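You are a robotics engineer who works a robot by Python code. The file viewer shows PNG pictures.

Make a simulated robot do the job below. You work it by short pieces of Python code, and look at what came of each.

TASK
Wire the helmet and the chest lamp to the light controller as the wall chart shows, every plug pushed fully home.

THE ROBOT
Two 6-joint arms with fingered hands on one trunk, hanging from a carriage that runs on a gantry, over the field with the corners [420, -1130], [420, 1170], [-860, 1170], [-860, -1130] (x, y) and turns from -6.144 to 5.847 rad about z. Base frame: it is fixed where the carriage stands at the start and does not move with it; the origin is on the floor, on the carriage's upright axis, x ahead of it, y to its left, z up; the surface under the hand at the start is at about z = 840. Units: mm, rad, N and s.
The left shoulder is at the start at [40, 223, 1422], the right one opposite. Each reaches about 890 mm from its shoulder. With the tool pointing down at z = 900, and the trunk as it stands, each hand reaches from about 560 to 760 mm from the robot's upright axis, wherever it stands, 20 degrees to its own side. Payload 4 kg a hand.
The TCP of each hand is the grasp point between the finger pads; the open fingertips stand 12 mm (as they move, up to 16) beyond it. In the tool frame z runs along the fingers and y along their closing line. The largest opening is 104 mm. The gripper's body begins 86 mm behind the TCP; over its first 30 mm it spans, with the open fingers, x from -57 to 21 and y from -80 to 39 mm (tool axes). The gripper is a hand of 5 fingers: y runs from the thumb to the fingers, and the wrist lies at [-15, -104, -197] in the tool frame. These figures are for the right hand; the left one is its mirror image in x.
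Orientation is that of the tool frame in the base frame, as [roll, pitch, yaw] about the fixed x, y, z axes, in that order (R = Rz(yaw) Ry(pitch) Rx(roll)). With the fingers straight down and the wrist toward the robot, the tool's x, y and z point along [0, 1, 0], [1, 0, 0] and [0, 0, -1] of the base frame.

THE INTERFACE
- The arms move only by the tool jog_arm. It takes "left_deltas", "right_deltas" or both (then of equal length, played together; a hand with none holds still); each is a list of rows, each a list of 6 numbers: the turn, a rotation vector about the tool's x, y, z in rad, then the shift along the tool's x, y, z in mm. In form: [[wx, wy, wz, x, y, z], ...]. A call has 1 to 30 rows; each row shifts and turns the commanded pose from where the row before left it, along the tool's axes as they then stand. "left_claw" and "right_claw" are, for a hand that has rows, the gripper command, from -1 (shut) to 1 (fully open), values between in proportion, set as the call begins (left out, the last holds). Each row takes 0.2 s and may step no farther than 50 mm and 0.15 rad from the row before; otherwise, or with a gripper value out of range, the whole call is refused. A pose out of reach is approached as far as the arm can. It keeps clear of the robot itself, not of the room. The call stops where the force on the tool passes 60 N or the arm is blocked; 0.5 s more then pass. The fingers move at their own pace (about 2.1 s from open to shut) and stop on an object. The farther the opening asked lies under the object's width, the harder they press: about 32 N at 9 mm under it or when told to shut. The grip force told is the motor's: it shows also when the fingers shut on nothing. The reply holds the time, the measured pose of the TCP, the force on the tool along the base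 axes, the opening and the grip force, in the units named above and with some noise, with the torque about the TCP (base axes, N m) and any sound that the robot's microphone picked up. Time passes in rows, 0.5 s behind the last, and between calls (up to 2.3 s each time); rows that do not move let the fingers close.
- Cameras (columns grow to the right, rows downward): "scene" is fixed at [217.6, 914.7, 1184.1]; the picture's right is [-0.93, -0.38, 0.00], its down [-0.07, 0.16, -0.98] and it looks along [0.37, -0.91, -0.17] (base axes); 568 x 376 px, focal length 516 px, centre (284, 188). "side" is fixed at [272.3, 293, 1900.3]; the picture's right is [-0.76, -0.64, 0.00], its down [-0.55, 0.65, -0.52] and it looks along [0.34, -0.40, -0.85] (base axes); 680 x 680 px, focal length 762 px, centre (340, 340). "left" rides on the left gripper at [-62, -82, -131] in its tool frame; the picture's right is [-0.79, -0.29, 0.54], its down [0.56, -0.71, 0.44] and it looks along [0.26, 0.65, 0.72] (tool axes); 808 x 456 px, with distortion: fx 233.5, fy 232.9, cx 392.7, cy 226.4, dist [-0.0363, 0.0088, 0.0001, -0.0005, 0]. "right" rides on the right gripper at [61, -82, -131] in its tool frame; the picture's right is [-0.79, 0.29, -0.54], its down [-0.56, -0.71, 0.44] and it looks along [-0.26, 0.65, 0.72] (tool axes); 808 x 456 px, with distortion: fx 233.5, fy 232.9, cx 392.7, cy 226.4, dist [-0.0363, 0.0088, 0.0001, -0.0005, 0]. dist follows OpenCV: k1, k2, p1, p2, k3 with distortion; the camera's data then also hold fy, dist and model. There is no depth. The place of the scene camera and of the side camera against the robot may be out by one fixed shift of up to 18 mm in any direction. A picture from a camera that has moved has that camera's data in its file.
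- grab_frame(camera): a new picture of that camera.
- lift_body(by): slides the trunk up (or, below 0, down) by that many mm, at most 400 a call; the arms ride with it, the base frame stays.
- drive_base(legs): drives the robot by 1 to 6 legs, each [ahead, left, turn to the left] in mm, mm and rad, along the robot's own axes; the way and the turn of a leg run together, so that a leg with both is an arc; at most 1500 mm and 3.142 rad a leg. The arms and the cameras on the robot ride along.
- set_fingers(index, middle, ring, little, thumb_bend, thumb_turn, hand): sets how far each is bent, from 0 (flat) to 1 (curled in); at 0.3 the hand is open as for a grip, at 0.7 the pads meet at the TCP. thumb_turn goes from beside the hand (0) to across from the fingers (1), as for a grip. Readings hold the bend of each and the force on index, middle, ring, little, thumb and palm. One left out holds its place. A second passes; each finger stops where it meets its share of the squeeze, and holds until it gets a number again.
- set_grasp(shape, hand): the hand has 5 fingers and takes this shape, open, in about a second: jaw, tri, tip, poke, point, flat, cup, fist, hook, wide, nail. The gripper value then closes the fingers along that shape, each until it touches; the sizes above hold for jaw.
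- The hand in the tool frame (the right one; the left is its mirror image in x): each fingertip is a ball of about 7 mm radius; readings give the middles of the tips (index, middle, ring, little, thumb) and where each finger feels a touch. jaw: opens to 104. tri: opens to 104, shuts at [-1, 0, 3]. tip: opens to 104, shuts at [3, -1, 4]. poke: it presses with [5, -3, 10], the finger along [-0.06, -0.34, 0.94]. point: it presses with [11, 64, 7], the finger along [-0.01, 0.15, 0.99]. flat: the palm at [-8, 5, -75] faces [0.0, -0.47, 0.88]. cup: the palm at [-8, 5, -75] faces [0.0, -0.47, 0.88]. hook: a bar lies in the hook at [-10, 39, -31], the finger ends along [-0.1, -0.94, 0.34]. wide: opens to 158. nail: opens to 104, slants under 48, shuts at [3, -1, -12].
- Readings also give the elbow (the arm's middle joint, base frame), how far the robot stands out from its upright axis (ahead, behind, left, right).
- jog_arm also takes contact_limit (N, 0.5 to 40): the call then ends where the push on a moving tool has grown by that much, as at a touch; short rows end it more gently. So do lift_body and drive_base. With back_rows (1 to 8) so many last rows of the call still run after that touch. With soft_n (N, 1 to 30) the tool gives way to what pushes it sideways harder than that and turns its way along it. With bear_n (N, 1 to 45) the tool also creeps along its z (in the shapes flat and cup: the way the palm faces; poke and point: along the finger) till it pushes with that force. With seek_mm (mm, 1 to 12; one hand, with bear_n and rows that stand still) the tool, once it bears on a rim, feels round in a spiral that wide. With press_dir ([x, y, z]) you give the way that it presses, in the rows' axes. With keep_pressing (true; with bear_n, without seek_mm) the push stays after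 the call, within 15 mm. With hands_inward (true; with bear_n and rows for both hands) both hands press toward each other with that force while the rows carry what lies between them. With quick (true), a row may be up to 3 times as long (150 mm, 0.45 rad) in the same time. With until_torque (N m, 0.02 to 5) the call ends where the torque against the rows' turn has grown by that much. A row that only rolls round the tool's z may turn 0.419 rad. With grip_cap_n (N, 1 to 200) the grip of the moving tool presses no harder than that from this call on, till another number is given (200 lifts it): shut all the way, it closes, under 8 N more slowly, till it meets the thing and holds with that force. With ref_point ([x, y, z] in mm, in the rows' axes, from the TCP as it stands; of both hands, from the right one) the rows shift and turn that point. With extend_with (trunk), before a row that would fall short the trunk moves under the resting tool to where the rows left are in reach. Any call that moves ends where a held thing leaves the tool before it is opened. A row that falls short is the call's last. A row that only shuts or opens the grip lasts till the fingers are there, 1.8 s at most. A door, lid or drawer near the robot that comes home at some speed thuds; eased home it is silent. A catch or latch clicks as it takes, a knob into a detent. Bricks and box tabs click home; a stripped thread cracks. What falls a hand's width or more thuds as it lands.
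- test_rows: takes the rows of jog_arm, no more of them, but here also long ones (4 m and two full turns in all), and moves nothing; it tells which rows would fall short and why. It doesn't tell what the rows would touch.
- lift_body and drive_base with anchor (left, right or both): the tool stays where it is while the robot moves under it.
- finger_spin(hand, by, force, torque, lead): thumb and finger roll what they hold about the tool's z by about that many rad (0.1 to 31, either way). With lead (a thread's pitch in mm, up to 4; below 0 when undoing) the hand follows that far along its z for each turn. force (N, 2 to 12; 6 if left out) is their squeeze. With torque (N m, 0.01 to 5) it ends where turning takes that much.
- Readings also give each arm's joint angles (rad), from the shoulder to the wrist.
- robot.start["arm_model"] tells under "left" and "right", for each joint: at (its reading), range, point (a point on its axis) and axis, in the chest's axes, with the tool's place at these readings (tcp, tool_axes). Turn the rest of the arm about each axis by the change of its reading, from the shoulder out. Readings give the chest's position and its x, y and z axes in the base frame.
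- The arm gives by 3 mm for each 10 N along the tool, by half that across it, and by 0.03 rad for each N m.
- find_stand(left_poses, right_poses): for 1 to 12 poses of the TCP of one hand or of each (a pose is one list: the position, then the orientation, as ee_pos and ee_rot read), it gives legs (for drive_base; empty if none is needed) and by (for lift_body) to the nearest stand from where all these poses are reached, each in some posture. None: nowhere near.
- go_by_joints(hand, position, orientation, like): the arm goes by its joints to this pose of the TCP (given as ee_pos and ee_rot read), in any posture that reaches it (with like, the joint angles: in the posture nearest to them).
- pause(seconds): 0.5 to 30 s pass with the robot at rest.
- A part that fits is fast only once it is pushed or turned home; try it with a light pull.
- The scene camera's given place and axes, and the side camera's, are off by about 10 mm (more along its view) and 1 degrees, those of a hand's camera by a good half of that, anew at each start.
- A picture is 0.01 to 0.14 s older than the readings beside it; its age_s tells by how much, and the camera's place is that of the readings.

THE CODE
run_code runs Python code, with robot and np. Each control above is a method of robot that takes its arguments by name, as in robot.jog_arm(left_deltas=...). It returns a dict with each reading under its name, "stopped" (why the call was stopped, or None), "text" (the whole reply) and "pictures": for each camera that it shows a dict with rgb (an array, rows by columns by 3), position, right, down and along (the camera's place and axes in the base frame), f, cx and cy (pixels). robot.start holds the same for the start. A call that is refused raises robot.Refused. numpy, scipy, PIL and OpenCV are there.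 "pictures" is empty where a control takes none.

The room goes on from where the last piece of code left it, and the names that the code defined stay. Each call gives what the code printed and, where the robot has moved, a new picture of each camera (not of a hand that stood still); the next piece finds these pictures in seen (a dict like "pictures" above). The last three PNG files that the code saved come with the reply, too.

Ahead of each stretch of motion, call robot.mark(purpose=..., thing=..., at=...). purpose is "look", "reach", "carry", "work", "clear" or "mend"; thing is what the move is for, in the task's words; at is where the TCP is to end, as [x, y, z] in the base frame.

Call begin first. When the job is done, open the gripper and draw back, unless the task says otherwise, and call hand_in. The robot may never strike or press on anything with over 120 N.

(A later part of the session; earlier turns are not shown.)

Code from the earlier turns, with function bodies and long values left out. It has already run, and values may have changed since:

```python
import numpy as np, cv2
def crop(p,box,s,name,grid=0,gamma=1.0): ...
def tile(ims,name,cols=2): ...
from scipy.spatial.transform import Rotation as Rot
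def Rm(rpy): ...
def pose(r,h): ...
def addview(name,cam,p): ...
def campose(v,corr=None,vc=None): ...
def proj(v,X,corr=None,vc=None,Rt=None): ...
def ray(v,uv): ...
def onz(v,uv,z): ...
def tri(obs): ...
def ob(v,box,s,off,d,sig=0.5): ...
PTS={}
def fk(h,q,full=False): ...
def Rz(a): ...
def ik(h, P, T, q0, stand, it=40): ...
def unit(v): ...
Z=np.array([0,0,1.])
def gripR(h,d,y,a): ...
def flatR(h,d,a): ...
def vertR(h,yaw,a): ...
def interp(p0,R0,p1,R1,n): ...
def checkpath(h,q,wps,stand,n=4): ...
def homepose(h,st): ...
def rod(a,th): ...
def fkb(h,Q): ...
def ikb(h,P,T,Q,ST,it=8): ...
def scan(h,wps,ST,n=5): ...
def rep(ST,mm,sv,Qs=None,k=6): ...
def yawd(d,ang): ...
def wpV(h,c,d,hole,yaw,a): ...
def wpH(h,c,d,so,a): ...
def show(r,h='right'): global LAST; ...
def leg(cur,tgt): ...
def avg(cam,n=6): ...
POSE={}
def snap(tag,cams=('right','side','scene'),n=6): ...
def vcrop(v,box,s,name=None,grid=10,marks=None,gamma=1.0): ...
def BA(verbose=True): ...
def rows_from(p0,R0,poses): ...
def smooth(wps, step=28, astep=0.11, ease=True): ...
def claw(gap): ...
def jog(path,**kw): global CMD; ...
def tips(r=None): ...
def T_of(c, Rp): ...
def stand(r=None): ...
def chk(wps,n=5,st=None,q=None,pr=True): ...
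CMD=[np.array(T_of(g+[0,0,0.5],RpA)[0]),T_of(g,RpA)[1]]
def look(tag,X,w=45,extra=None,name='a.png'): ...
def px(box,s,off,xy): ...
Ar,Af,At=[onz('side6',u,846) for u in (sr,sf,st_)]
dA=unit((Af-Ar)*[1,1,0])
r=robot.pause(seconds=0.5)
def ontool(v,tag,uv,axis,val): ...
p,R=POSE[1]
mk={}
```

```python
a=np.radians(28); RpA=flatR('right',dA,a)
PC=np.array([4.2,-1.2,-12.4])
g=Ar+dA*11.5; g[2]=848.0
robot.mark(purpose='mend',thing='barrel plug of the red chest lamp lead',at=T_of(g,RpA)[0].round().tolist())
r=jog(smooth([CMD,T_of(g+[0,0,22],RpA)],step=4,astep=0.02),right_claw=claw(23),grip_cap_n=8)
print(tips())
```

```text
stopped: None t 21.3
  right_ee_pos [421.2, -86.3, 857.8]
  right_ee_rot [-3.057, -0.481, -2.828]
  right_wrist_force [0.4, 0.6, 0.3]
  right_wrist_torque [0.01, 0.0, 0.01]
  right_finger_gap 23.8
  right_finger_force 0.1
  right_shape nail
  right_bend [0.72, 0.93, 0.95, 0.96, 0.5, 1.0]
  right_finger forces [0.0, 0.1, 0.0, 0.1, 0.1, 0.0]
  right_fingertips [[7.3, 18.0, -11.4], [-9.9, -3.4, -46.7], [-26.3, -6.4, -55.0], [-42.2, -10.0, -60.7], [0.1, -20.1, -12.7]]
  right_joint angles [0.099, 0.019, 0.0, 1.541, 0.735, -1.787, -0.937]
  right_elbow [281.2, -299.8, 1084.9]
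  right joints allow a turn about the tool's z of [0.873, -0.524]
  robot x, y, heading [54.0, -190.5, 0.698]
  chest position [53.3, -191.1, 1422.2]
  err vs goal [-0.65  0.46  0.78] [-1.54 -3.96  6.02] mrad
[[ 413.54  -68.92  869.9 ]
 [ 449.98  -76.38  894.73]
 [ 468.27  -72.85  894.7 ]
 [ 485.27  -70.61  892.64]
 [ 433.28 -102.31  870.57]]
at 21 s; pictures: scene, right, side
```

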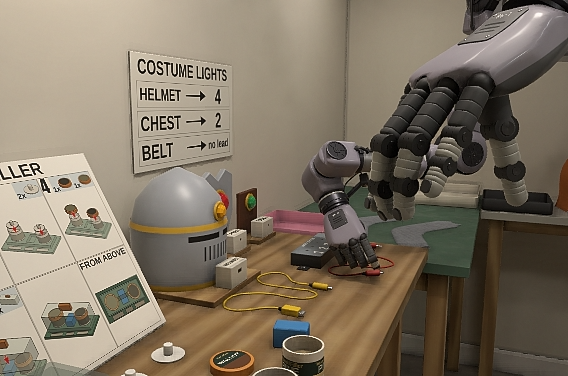

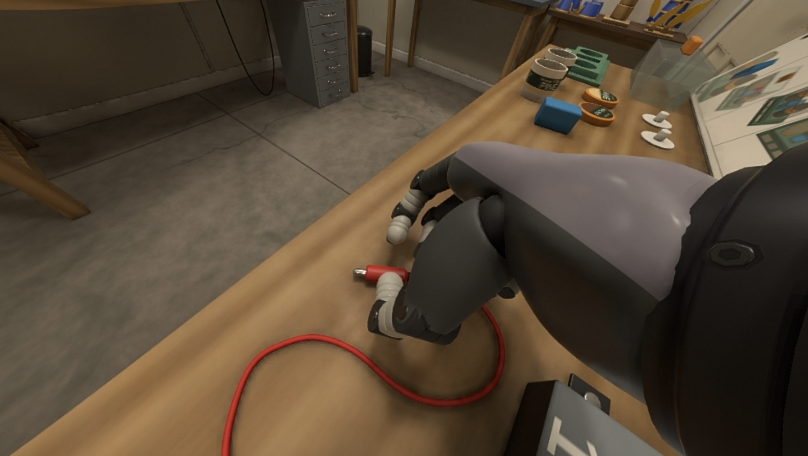

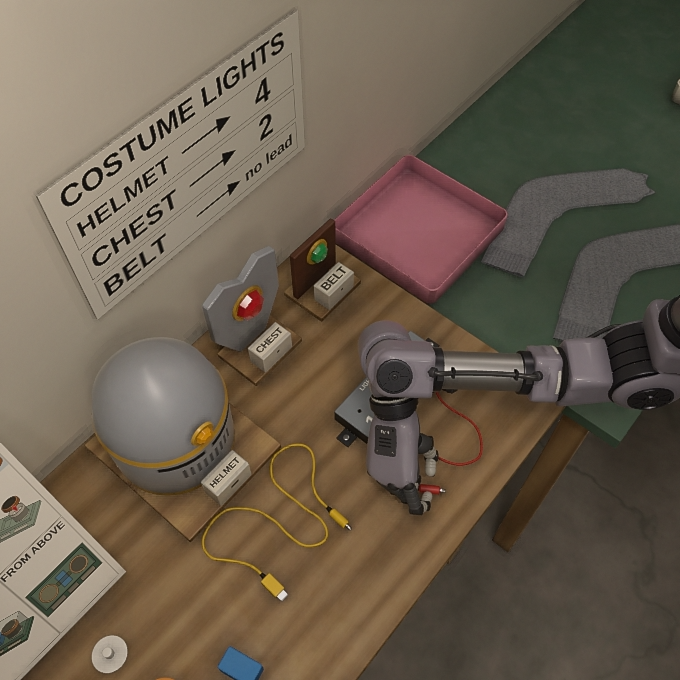

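```python
r=jog([T_of(g+[0,0,z],RpA) for z in (17,12,7,4,2,0.5,-1,-2,-3)],contact_limit=3)
print(tips())
snap(9); look(9,g,50)
```

```text
stopped: stopped in row 9 (right hand): the force on the tool changed by as much as was asked; the commanded pose now lies on the row's line, as far along as the tool got t 23.7
  right_ee_pos [422.6, -85.4, 835.4]
  right_ee_rot [-3.054, -0.48, -2.831]
  right_wrist_force [-0.1, -0.5, 1.7]
  right_wrist_torque [0.01, -0.03, -0.01]
  right_finger_gap 23.1
  right_finger_force 0.1
  right_shape nail
  right_bend [0.71, 0.93, 0.95, 0.96, 0.5, 1.0]
  right_finger forces [0.1, 0.1, 0.0, 0.0, 2.1, 0.1]
  right_fingertips [[7.3, 18.0, -11.4], [-9.9, -3.4, -46.7], [-26.3, -6.4, -55.0], [-42.2, -10.0, -60.7], [1.2, -19.6, -13.1]]
  right_touch [None, None, None, None, [-3.7, -13.3, -6.0]]
  right_joint angles [0.113, 0.017, 0.0, 1.45, 0.721, -1.73, -0.988]
  right_elbow [285.0, -294.0, 1087.9]
  right joints allow a turn about the tool's z of [0.873, -0.698]
  robot x, y, heading [54.0, -190.5, 0.698]
  chest position [53.3, -191.1, 1422.2]
  stopped in row 9 (right hand) the force on the tool changed by as much as was asked; the commanded pose now lies on the row's line, as far along as the tool got
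  err vs goal [0.75 1.36 3.38] [-3.78 -5.72  4.41] mrad
[[ 414.95  -67.98  847.45]
 [ 451.33  -75.44  872.36]
 [ 469.63  -71.95  872.35]
 [ 486.63  -69.73  870.32]
 [ 433.7  -101.14  849.05]]
right9 (340, 208, 440, 308) 6.0
side9 (397, 458, 457, 518) 10.0
scene9 (341, 242, 401, 302) 10.0
at 24 s; pictures: scene, right, side, a.png
```

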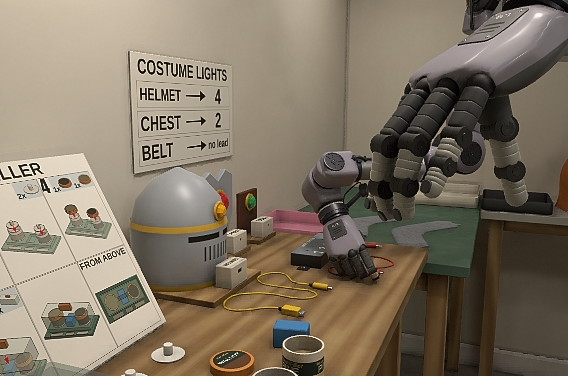

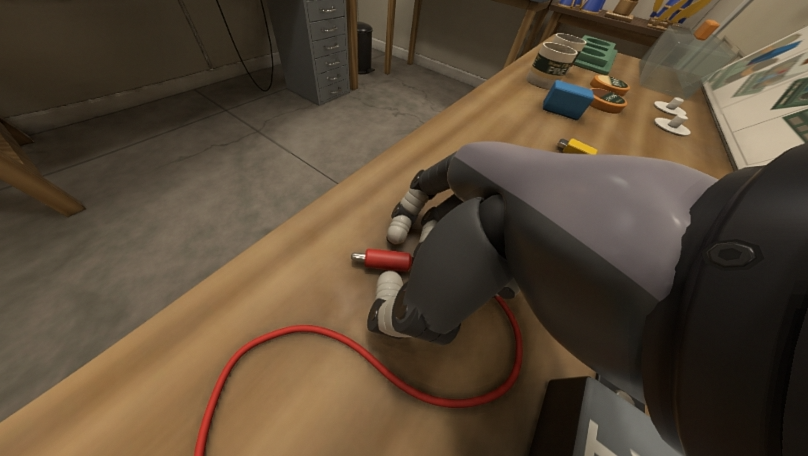

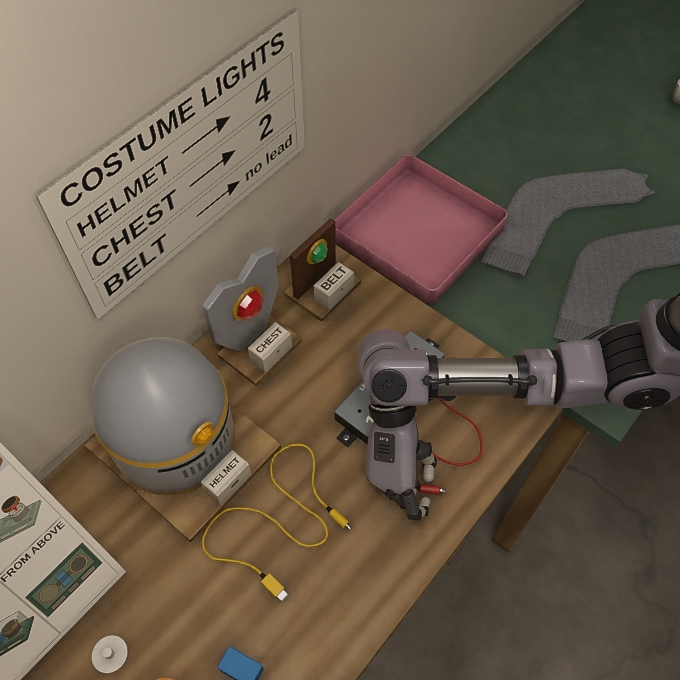

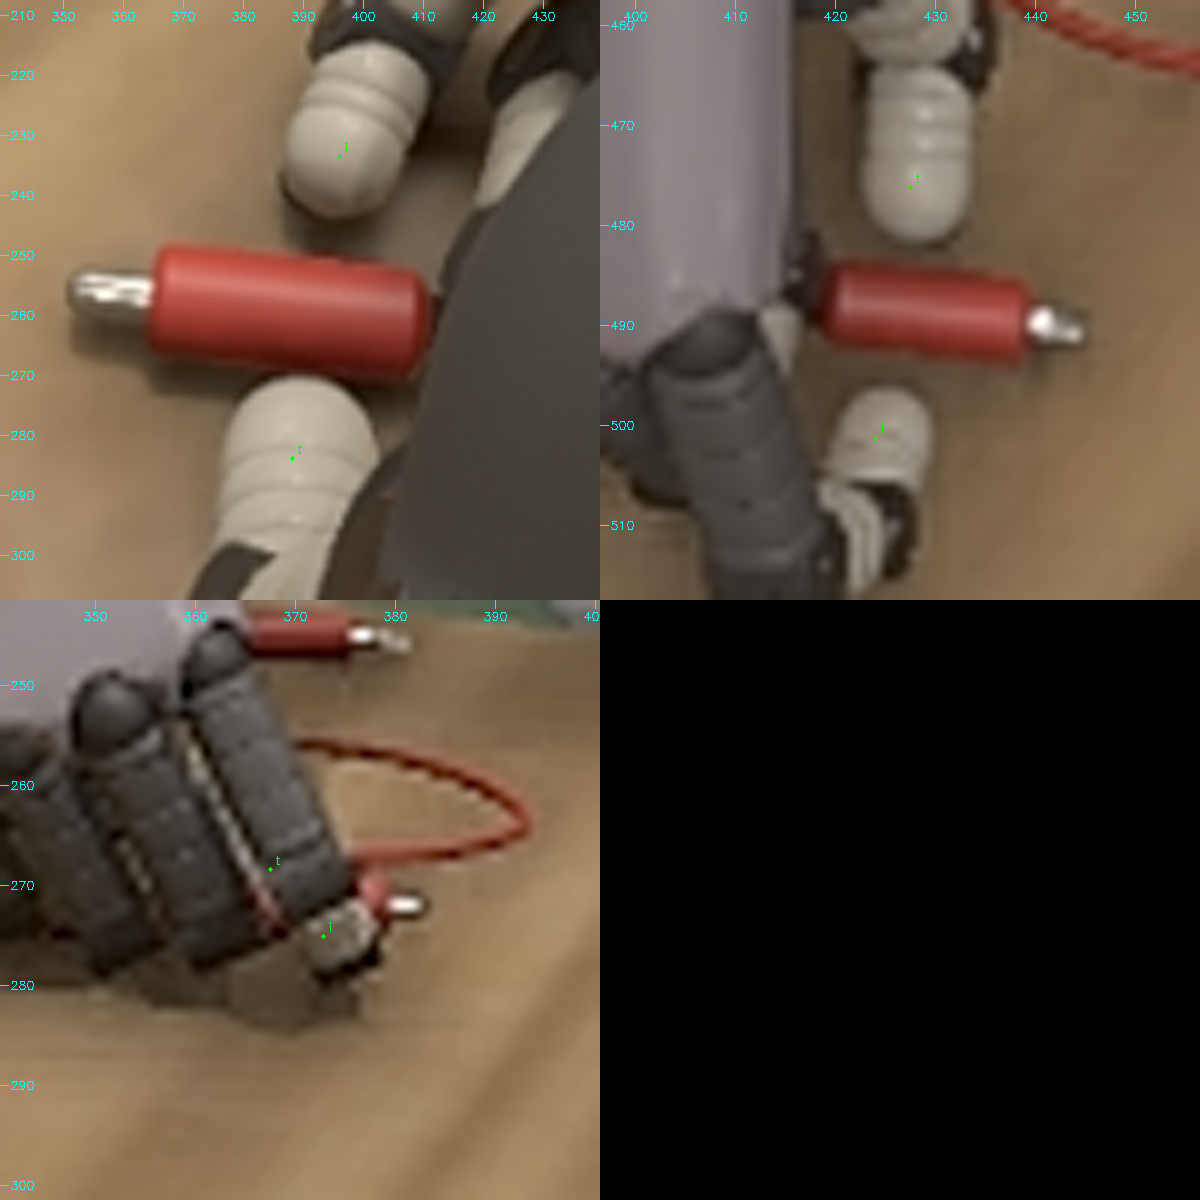

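```python
def still(n,**kw):
    global CMD
    r=robot.jog_arm(right_deltas=[[0.]*6]*n,**kw); show(r)
    if r['stopped'] or 'bear_n' in kw: CMD=[pose(r,'right')[0],CMD[1]]
    return r
CMD=[pose(LAST,'right')[0],T_of(g,RpA)[1]]
r=still(4,right_claw=-1,grip_cap_n=8,bear_n=3,press_dir=(CMD[1].T@-Z).tolist())
print(tips())
snap(10); look(10,g,50)
```

```text
stopped: None t 25.7
  right_ee_pos [421.4, -85.5, 835.9]
  right_ee_rot [-3.057, -0.481, -2.831]
  right_wrist_force [-0.9, -0.1, 2.3]
  right_mean force [-0.41, -0.45, 2.99]
  right_wrist_torque [0.03, -0.03, 0.02]
  right_finger_gap 5.7
  right_finger_force 7.8
  right_shape nail
  right_bend [0.75, 0.99, 1.0, 1.0, 0.5, 1.0]
  right_finger forces [6.9, 0.0, 0.0, 0.1, 7.8, 0.0]
  right_fingertips [[7.7, 6.9, -11.5], [-10.6, -4.5, -56.9], [-27.2, -5.8, -64.0], [-42.8, -9.4, -69.0], [0.1, -13.3, -13.9]]
  right_touch [[5.1, 3.4, -9.0], None, None, None, [0.8, -7.8, -10.2]]
  right_joint angles [0.112, 0.017, 0.0, 1.454, 0.723, -1.731, -0.988]
  right_elbow [281.2, -295.9, 1084.1]
  right joints allow a turn about the tool's z of [0.873, -0.698]
  robot x, y, heading [54.0, -190.5, 0.698]
  chest position [53.3, -191.1, 1422.2]
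[[417.29 -78.58 849.1 ]
 [455.39 -74.25 881.6 ]
 [472.78 -69.4  880.29]
 [489.25 -67.44 877.75]
 [431.6  -94.91 849.22]]
right10 (343, 209, 443, 309) 6.0
side10 (397, 458, 457, 518) 10.0
scene10 (341, 242, 401, 302) 10.0
at 26 s; pictures: scene, right, side, a.png
```

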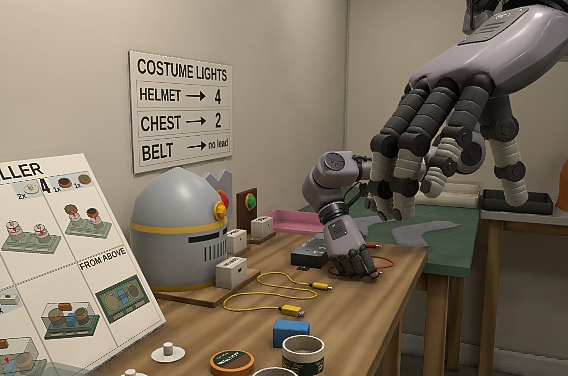

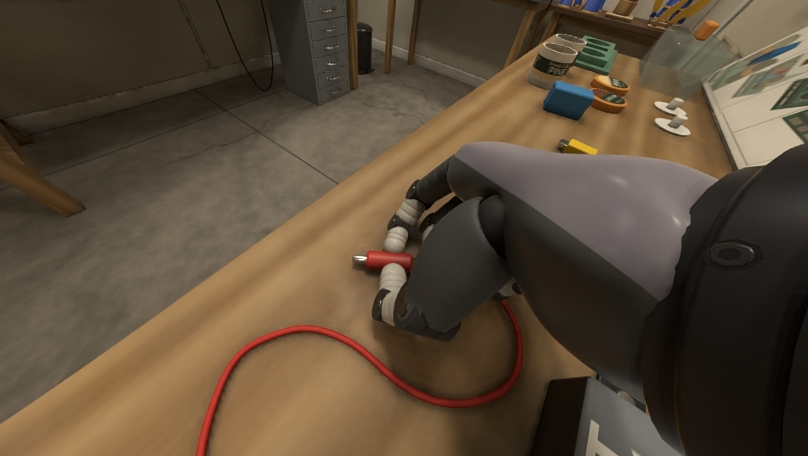

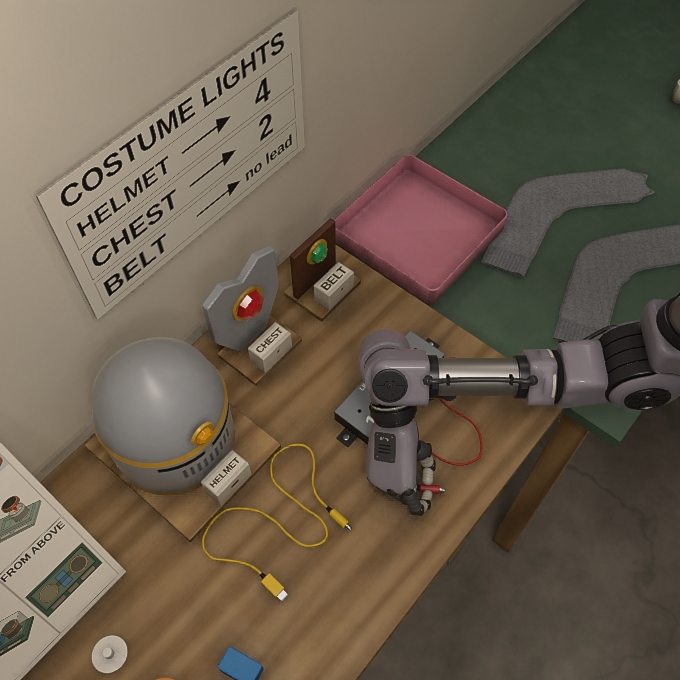

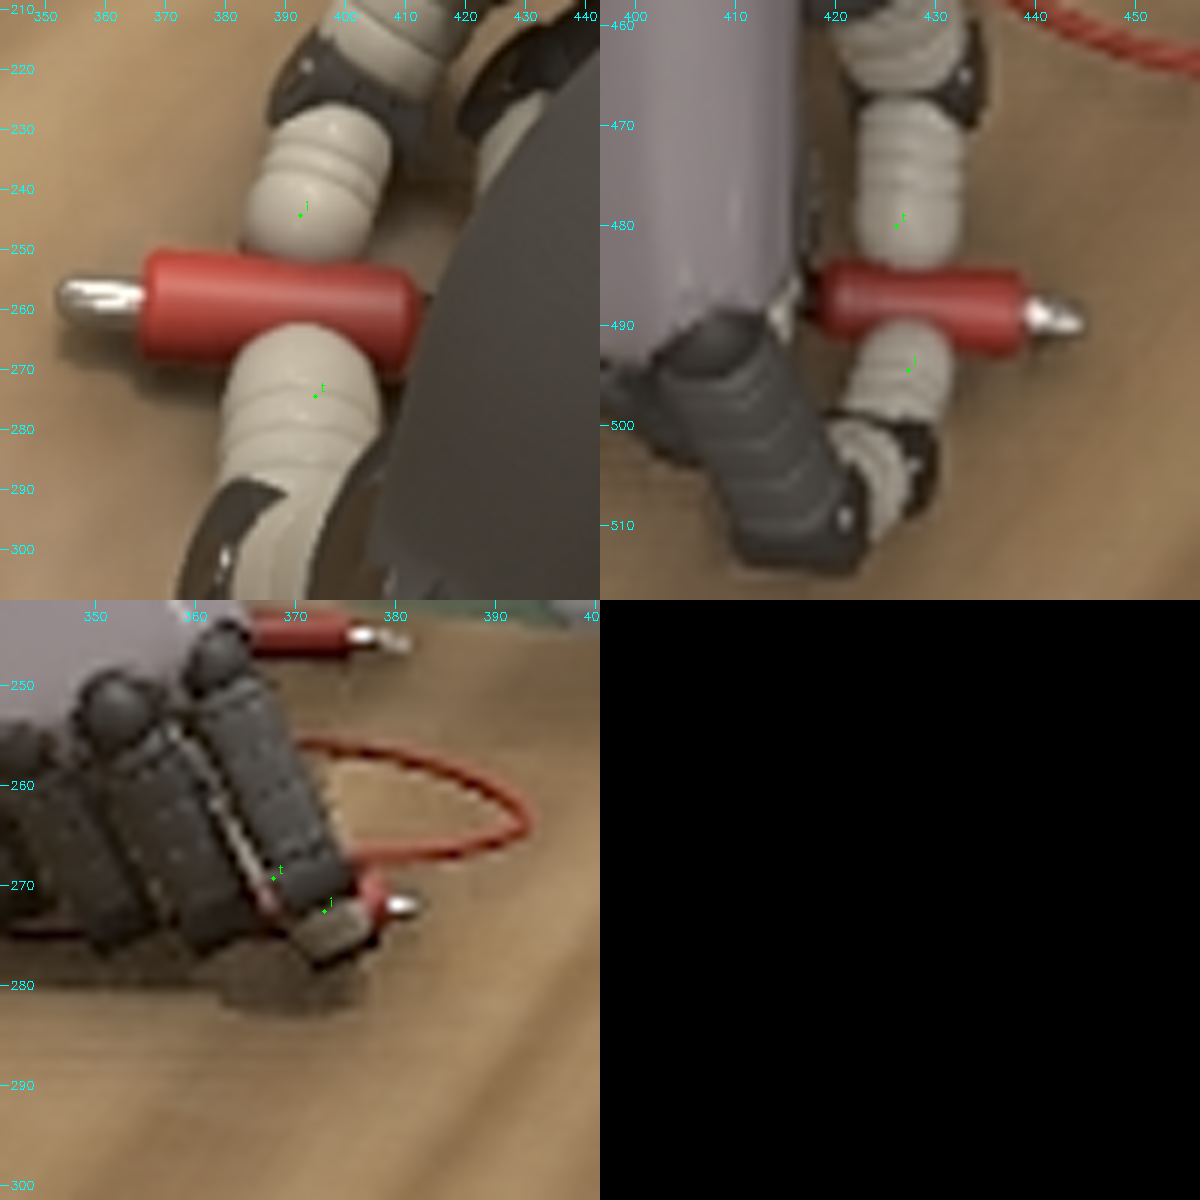

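```python
robot.mark(purpose='carry',thing='barrel plug of the red chest lamp lead',at=[571,-146,900])
p0=CMD[0].copy()
r=jog([(p0+[0,0,z],CMD[1]) for z in (3,9,17,25,32,36,36,36)])
print(tips())
snap(11); look(11,g+[0,0,36],50)
```

```text
stopped: None t 27.4
  right_ee_pos [421.0, -85.6, 870.9]
  right_ee_rot [-3.057, -0.483, -2.831]
  right_wrist_force [-0.1, 0.3, 0.0]
  right_mean force [-0.46, -0.25, 0.23]
  right_wrist_torque [0.0, 0.02, -0.02]
  right_finger_gap 5.5
  right_finger_force 2.9
  right_shape nail
  right_bend [0.75, 0.98, 1.0, 1.0, 0.5, 1.0]
  right_finger forces [2.8, 0.1, 0.0, 0.0, 2.9, 0.0]
  right_fingertips [[6.6, 7.5, -12.1], [-9.8, -3.7, -55.2], [-27.8, -4.5, -63.5], [-41.4, -7.9, -69.4], [-0.8, -14.8, -12.5]]
  right_touch [[4.3, 3.2, -10.4], None, None, None, [0.4, -7.8, -10.7]]
  right_joint angles [0.093, 0.021, 0.0, 1.592, 0.742, -1.819, -0.908]
  right_elbow [276.3, -300.7, 1080.6]
  right joints allow a turn about the tool's z of [0.873, -0.349]
  robot x, y, heading [54.0, -190.5, 0.698]
  chest position [53.2, -191.1, 1422.2]
  err vs goal [-0.4 -0.1 -1. ] [-2.16 -2.05  3.02] mrad
[[417.89 -77.68 884.08]
 [453.43 -74.17 915.34]
 [472.32 -68.2  914.36]
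 [487.4  -66.4  913.5 ]
 [431.92 -96.47 882.67]]
right11 (342, 206, 442, 306) 6.0
side11 (399, 449, 459, 509) 10.0
scene11 (341, 225, 401, 285) 10.0
at 27 s; pictures: scene, right, side, a.png
```

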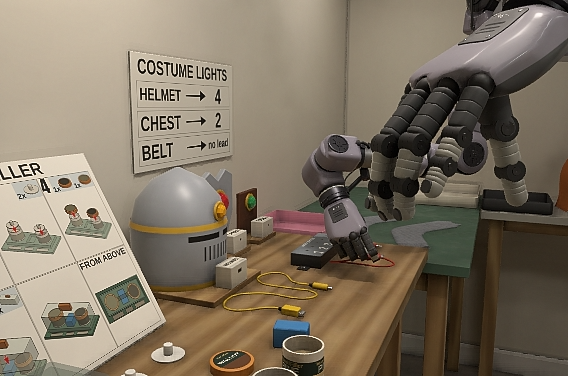

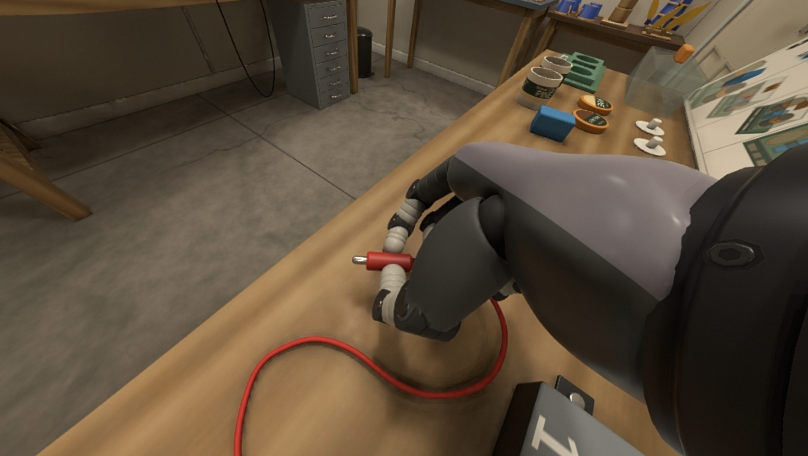

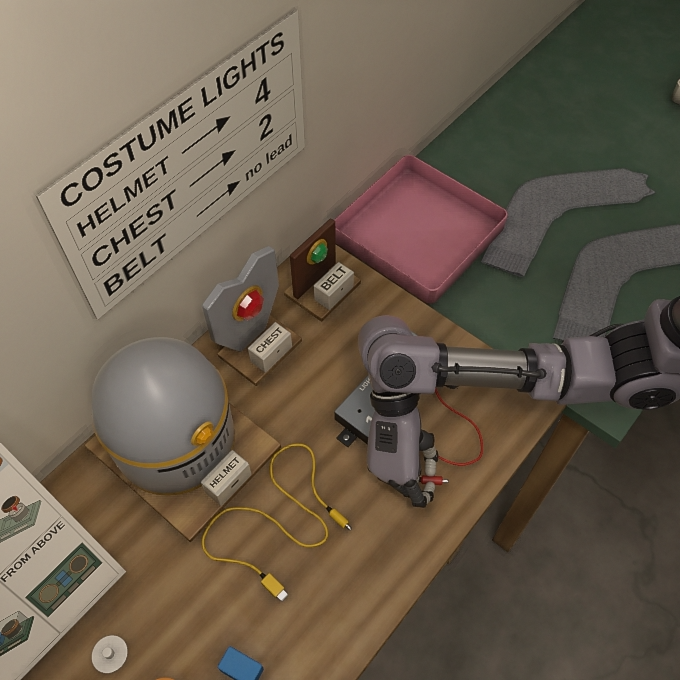

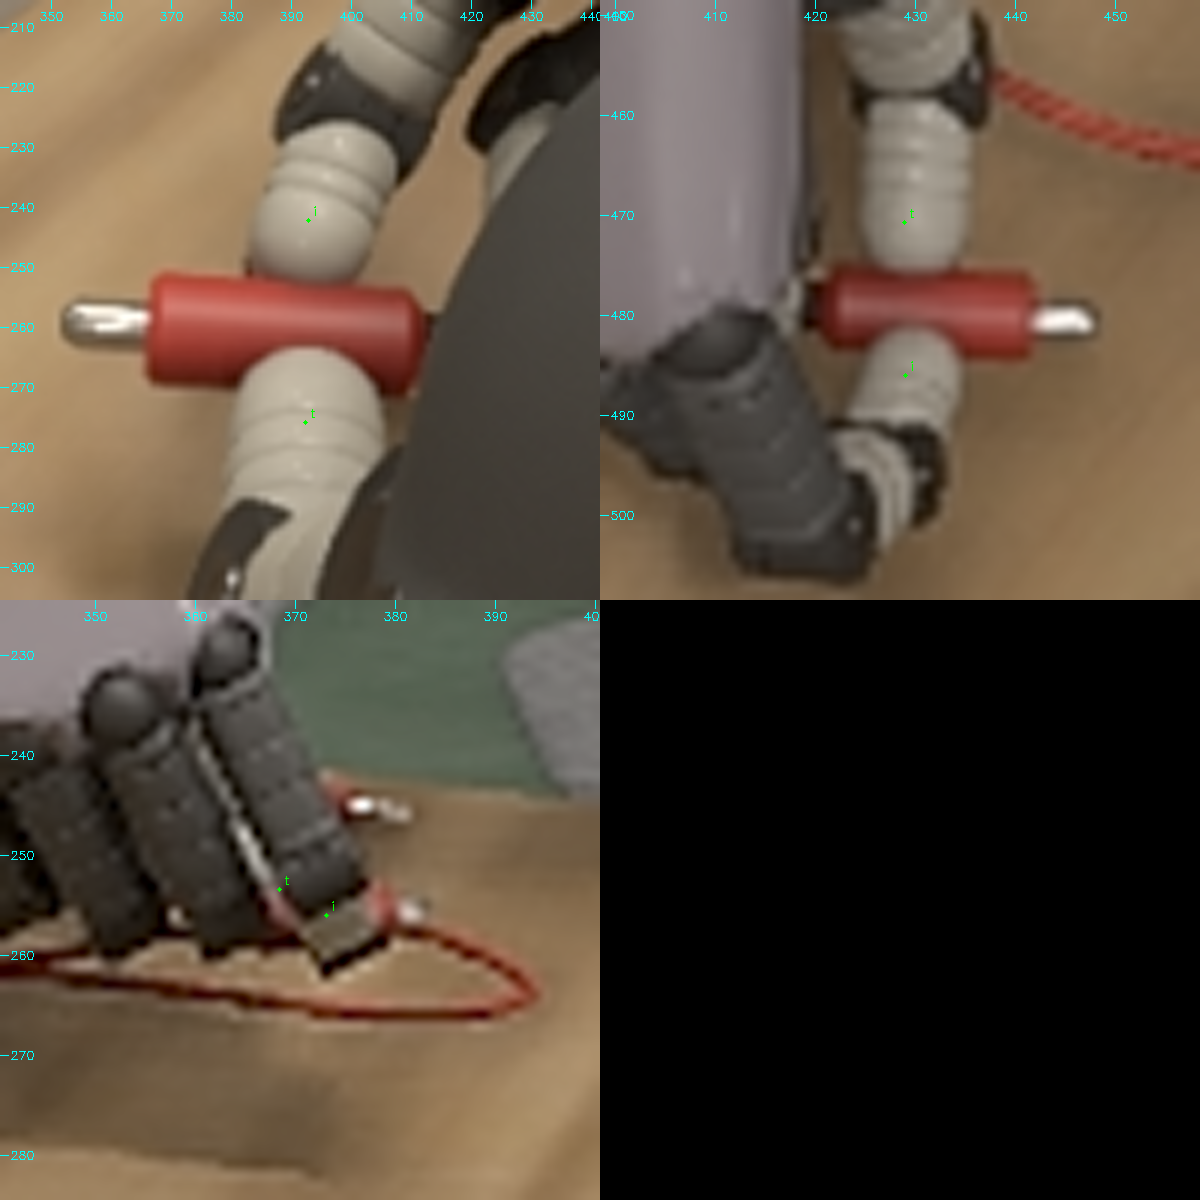

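```python
def tri_res(obs):
    X=tri(obs); return X,[np.round(proj(v,X)-u,1).tolist() for v,u in obs]
bR=(342,206);bS=(399,449);bC=(341,225)
Xr,e=tri_res([('right11',px(bR,6,(0,0),(413,343))),('side11',px(bS,10,(600,0),(826,310)))]);print(Xr,e)
Xf,e=tri_res([('right11',px(bR,6,(0,0),(152,328))),('side11',px(bS,10,(600,0),(1033,316)))]);print(Xf,e)
Xt,e=tri_res([('right11',px(bR,6,(0,0),(62,323))),('side11',px(bS,10,(600,0),(1098,320))),('scene11',px(bC,10,(0,600),(428,912)))]);print(Xt,e)
p,R=POSE[11]
dT=R.T@unit(Xf-Xr); tipT=R.T@(Xt-p); print('d world',unit(Xf-Xr),unit(Xt-Xr),'tool',dT,'tip',tipT,np.linalg.norm(Xf-Xr),np.linalg.norm(Xt-Xf))
def plugpose(tip,d,y,dT,tipT):
    # tool pose that puts the held plug's tip at 'tip', along d, with tool y as near to y as may be
    def fr(d,y): d=unit(d); y=unit(y-d*np.dot(y,d)); return np.array([d,y,np.cross(d,y)]).T
    R=fr(d,np.array(y,float))@fr(dT,np.array([0,1.,0])).T
    return np.array(tip,float)-R@tipT,R
def yv(yaw): return np.array([-np.sin(yaw),np.cos(yaw),0])
CAMB=np.array([65,-93,-143.])
for yaw in [-0.6,0.2,0.4,0.6,0.8,1.0,1.2]:
    P_,R_=plugpose(PTS['h2']+[0,0,-9.5],-Z,yv(yaw),dT,tipT)
    print(yaw,'cam box',(P_+R_@CAMB).round(),'idx knuckle',(P_+R_@np.array([14,35,-62.])).round(),'thumb joint',(P_+R_@np.array([2,-35,-22.])).round())
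    chk([(P_+[0,0,70],R_),(P_,R_)],6)
```

```text
[433.87 -80.01 878.6 ] [[-1.1, -0.3], [-0.5, -0.2]]
[410.96 -97.53 879.48] [[-1.5, -0.3], [-0.7, -0.1]]
[ 403.1  -103.18  879.46] [[-1.6, -0.5], [-0.4, 0.0], [-0.3, 0.0]]
d world [-0.79 -0.61  0.03] [-0.8  -0.6   0.02] tool [ 0.85 -0.3   0.44] tip [ 23.82 -10.99   3.77] 28.858876013976847 9.672830005456484
-0.6 cam box [ 399. -134.  864.] idx knuckle [545. -89. 910.] thumb joint [ 543. -165.  882.]
[-0.33 -0.09  0.    1.59 -1.86 -0.53  0.87] marg 0.12 sv 0.13 err 0.000 elbow [ 144. -366. 1088.] wrist [ 367. -160. 1022.] cam [ 416. -131.  936.]
[-0.26 -0.03  0.    1.32 -2.1  -0.61  1.21] marg 0.32 sv 0.24 err 0.000 elbow [ 173. -366. 1082.] wrist [ 367. -160.  952.] cam [ 416. -131.  866.]
0.2 cam box [ 443. -261.  864.] idx knuckle [ 512. -125.  910.] thumb joint [ 565. -180.  882.]
[-0.48  0.3   0.    2.01  1.14 -0.18 -1.93] marg 0.34 sv 0.10 err 0.000 elbow [ 197. -493. 1116.] wrist [ 439. -302. 1022.] cam [ 453. -248.  936.]
[-0.38  0.41  0.    1.68  2.4  -0.24 -3.09] marg -0.08 sv 0.03 err 0.000 elbow [ 248. -499. 1118.] wrist [ 439. -302.  952.] cam [ 453. -248.  866.]
0.4 cam box [ 468. -284.  864.] idx knuckle [ 509. -137.  910.] thumb joint [ 572. -180.  882.]
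[-0.45  0.56  0.    1.95  1.87 -0.27 -2.44] marg 0.34 sv 0.07 err 0.000 elbow [ 267. -540. 1146.] wrist [ 473. -325. 1022.] cam [ 475. -269.  936.]
[-0.35  0.48  0.    1.64  2.26 -0.44 -2.93] marg 0.08 sv 0.07 err 0.000 elbow [ 271. -506. 1125.] wrist [ 473. -325.  952.] cam [ 475. -269.  866.]
0.6 cam box [ 498. -302.  864.] idx knuckle [ 509. -150.  910.] thumb joint [ 579. -180.  882.]
[-0.39  0.68  0.    1.84  2.17 -0.49 -2.67] marg 0.33 sv 0.15 err 0.000 elbow [ 309. -549. 1162.] wrist [ 511. -341. 1022.] cam [ 502. -286.  936.]
[-0.28  0.53  0.    1.55  2.22 -0.67 -2.88] marg 0.12 sv 0.17 err 0.000 elbow [ 298. -505. 1129.] wrist [ 511. -341.  952.] cam [ 502. -286.  866.]
0.8 cam box [ 530. -314.  864.] idx knuckle [ 511. -162.  910.] thumb joint [ 586. -177.  882.]
[-0.3   0.71  0.    1.72  2.21 -0.76 -2.7 ] marg 0.30 sv 0.23 err 0.000 elbow [ 334. -540. 1164.] wrist [ 551. -350. 1022.] cam [ 531. -297.  936.]
[-0.19  0.56  0.    1.43  2.17 -0.93 -2.87] marg 0.13 sv 0.27 err 0.000 elbow [ 324. -493. 1130.] wrist [ 551. -350.  952.] cam [ 531. -297.  866.]
1.0 cam box [ 565. -319.  864.] idx knuckle [ 515. -174.  910.] thumb joint [ 592. -174.  882.]
[-0.19  0.71  0.    1.59  2.18 -1.04 -2.71] marg 0.29 sv 0.30 err 0.000 elbow [ 356. -520. 1159.] wrist [ 592. -350. 1022.] cam [ 562. -302.  936.]
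[-0.07  0.56  0.    1.29  2.1  -1.19 -2.87] marg 0.13 sv 0.28 err 0.000 elbow [ 352. -470. 1129.] wrist [ 592. -350.  952.] cam [ 562. -302.  866.]
1.2 cam box [ 599. -317.  864.] idx knuckle [ 522. -184.  910.] thumb joint [ 597. -169.  882.]
[-0.05  0.67  0.    1.45  2.11 -1.33 -2.72] marg 0.29 sv 0.31 err 0.000 elbow [ 377. -490. 1152.] wrist [ 632. -342. 1022.] cam [ 593. -301.  936.]
[ 0.08  0.54  0.    1.12  2.   -1.46 -2.9 ] marg 0.10 sv 0.24 err 0.000 elbow [ 381. -438. 1130.] wrist [ 632. -342.  952.] cam [ 593. -301.  866.]
at 27 s; pictures: none, as the robot has not moved
```

```python
YAW=0.9
Ph,Rh=plugpose(PTS['h2']+[0,0,25],-Z,yv(YAW),dT,tipT)
def mid(R0,R1,t): return R0@Rot.from_rotvec(Rot.from_matrix(R0.T@R1).as_rotvec()*t).as_matrix()
w=[CMD,(CMD[0]+[25,-8,45],mid(CMD[1],Rh,0.2)),(Ph+[-40,10,30],mid(CMD[1],Rh,0.78)),(Ph,Rh)]
path=smooth(w,step=18,astep=0.075); print(len(path))
for p_,R_ in path[::3]: print((p_+R_@tipT).round(),(p_+R_@CAMB).round(),(p_+R_@np.array([-48,20,-45.])).round())
chk(w[1:],6)
t=robot.test_rows(right_deltas=rows_from(*CMD,path))['text']; print(t)
if t.startswith('every row'):
    robot.mark(purpose='carry',thing='barrel plug of the red chest lamp lead',at=Ph.round().tolist())
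    r=jog(path)
    snap(12); look(12,PTS['h2']+[0,0,25],50,{k:PTS[k] for k in ['h1','h2','h3','h4']})
```

```text
24
[ 405. -104.  884.] [ 457. -162. 1039.] [475. -45. 894.]
[ 420. -110.  910.] [ 453. -189. 1061.] [486. -51. 938.]
[ 439. -117.  921.] [ 453. -218. 1061.] [497. -62. 967.]
[ 460. -124.  926.] [ 458. -246. 1049.] [508. -76. 988.]
[ 482. -132.  929.] [ 468. -272. 1031.] [ 519.  -93. 1005.]
[ 506. -138.  930.] [ 484. -292. 1005.] [ 530. -111. 1015.]
[ 532. -142.  926.] [ 506. -307.  972.] [ 542. -129. 1017.]
[ 561. -145.  904.] [ 535. -315.  920.] [ 556. -146.  996.]
[-0.03  0.13  0.    1.89  0.87 -1.71 -1.  ] marg 0.20 sv 0.40 err 0.000 elbow [ 273. -357. 1080.] wrist [ 540. -181. 1100.] cam [ 450. -191. 1052.]
[-0.31  0.65  0.    1.94  1.65 -0.84 -1.97] marg 0.42 sv 0.26 err 0.000 elbow [ 317. -531. 1152.] wrist [ 543. -317. 1068.] cam [ 499. -287.  979.]
[-0.2   0.63  0.    1.52  2.16 -0.98 -2.78] marg 0.22 sv 0.26 err 0.000 elbow [ 339. -508. 1144.] wrist [ 571. -351.  987.] cam [ 546. -300.  900.]
every row is in reach
right fingertips at the last pose, as now bent (base frame): [[559.0, -144.0, 920.0], [556.0, -181.0, 950.0], [562.0, -185.0, 967.0], [569.0, -189.0, 981.0], [578.0, -156.0, 919.0]]
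stopped: None t 32.7
  right_ee_pos [573.5, -136.5, 918.7]
  right_ee_rot [2.534, 1.014, -2.773]
  right_wrist_force [-1.1, 0.0, -0.4]
  right_wrist_torque [-0.02, -0.02, 0.01]
  right_finger_gap 5.9
  right_finger_force 3.6
  right_shape nail
  right_bend [0.75, 0.98, 1.0, 1.0, 0.5, 1.0]
  right_finger forces [3.1, 0.0, 0.0, 0.1, 3.2, 0.1]
  right_fingertips [[6.4, 6.9, -12.5], [-10.0, -4.4, -53.6], [-27.8, -4.5, -63.5], [-42.0, -8.6, -67.7], [-0.8, -14.8, -12.5]]
  right_touch [[3.8, 2.8, -9.2], None, None, None, [1.9, -7.4, -11.6]]
  right_joint angles [-0.197, 0.628, 0.0, 1.517, 2.162, -0.981, -2.786]
  right_elbow [334.3, -507.9, 1142.3]
  right joints allow a turn about the tool's z of [0.873, -1.222]
  robot x, y, heading [54.0, -190.5, 0.698]
  chest position [53.2, -191.2, 1422.2]
  err vs goal [ 0.02  1.07 -0.49] [ 3.88 -0.43  0.82] mrad
right12 (302, 210, 402, 310) 6.0
side12 (344, 357, 404, 417) 10.0
scene12 (282, 205, 342, 265) 10.0
at 33 s; pictures: scene, right, side, a.png
```

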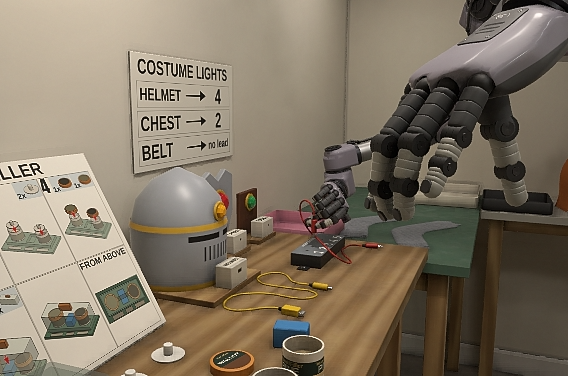

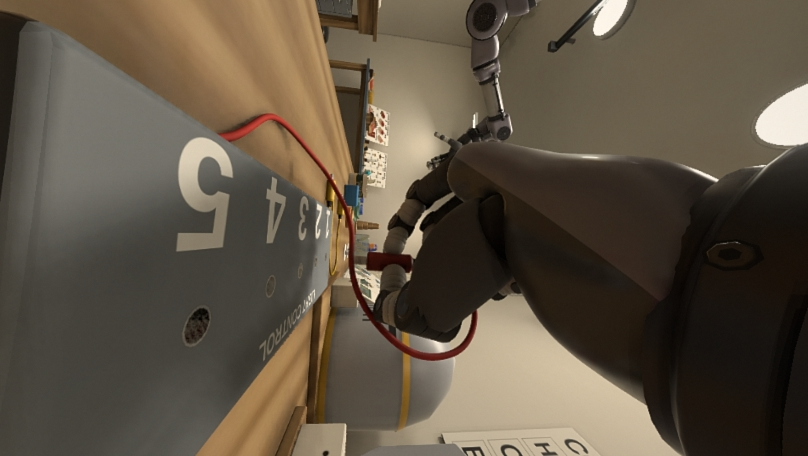

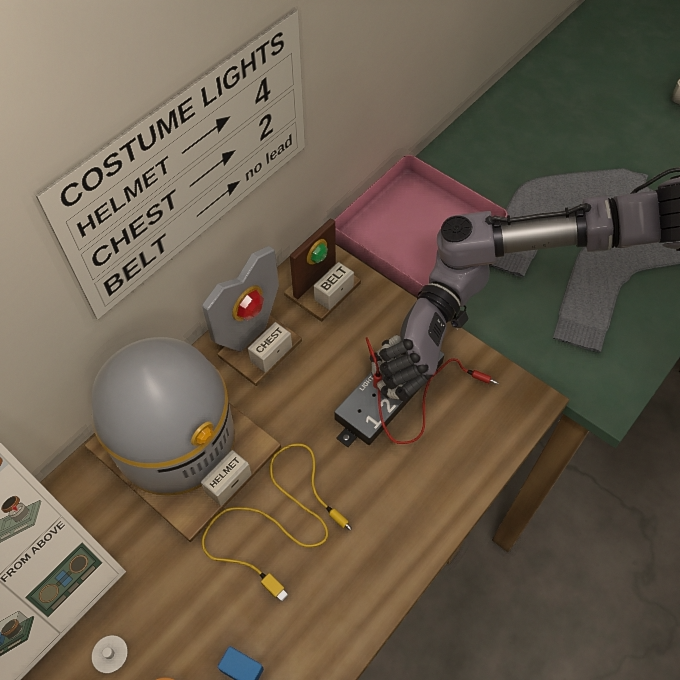

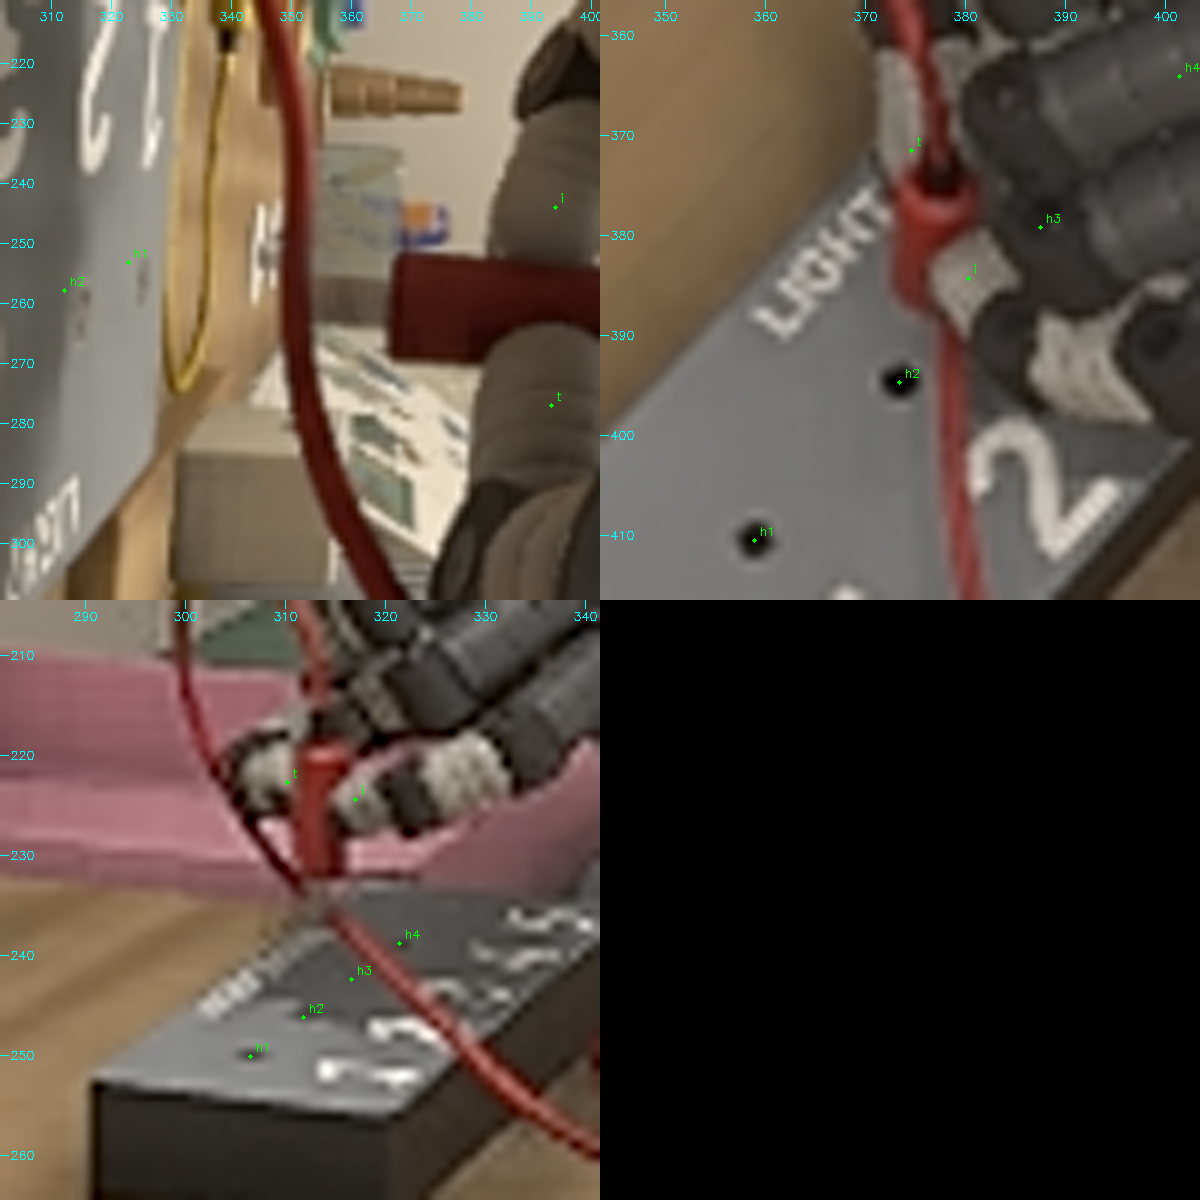

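```python
vcrop('right12',(250,225,420,345),7,'a.png',10,None,0.7)
vcrop('right12',(0,0,400,456),2.4,'b.png',20,{k:PTS[k] for k in PTS if k[0] in 'hKHCP'},0.7)
tile([vcrop('side12',(350,330,470,450),5,None,10,None,0.8),vcrop('scene12',(280,180,380,280),6,None,10,None,0.8)],'c.png')
```

```text
at 33 s; pictures: a.png, b.png, c.png
```

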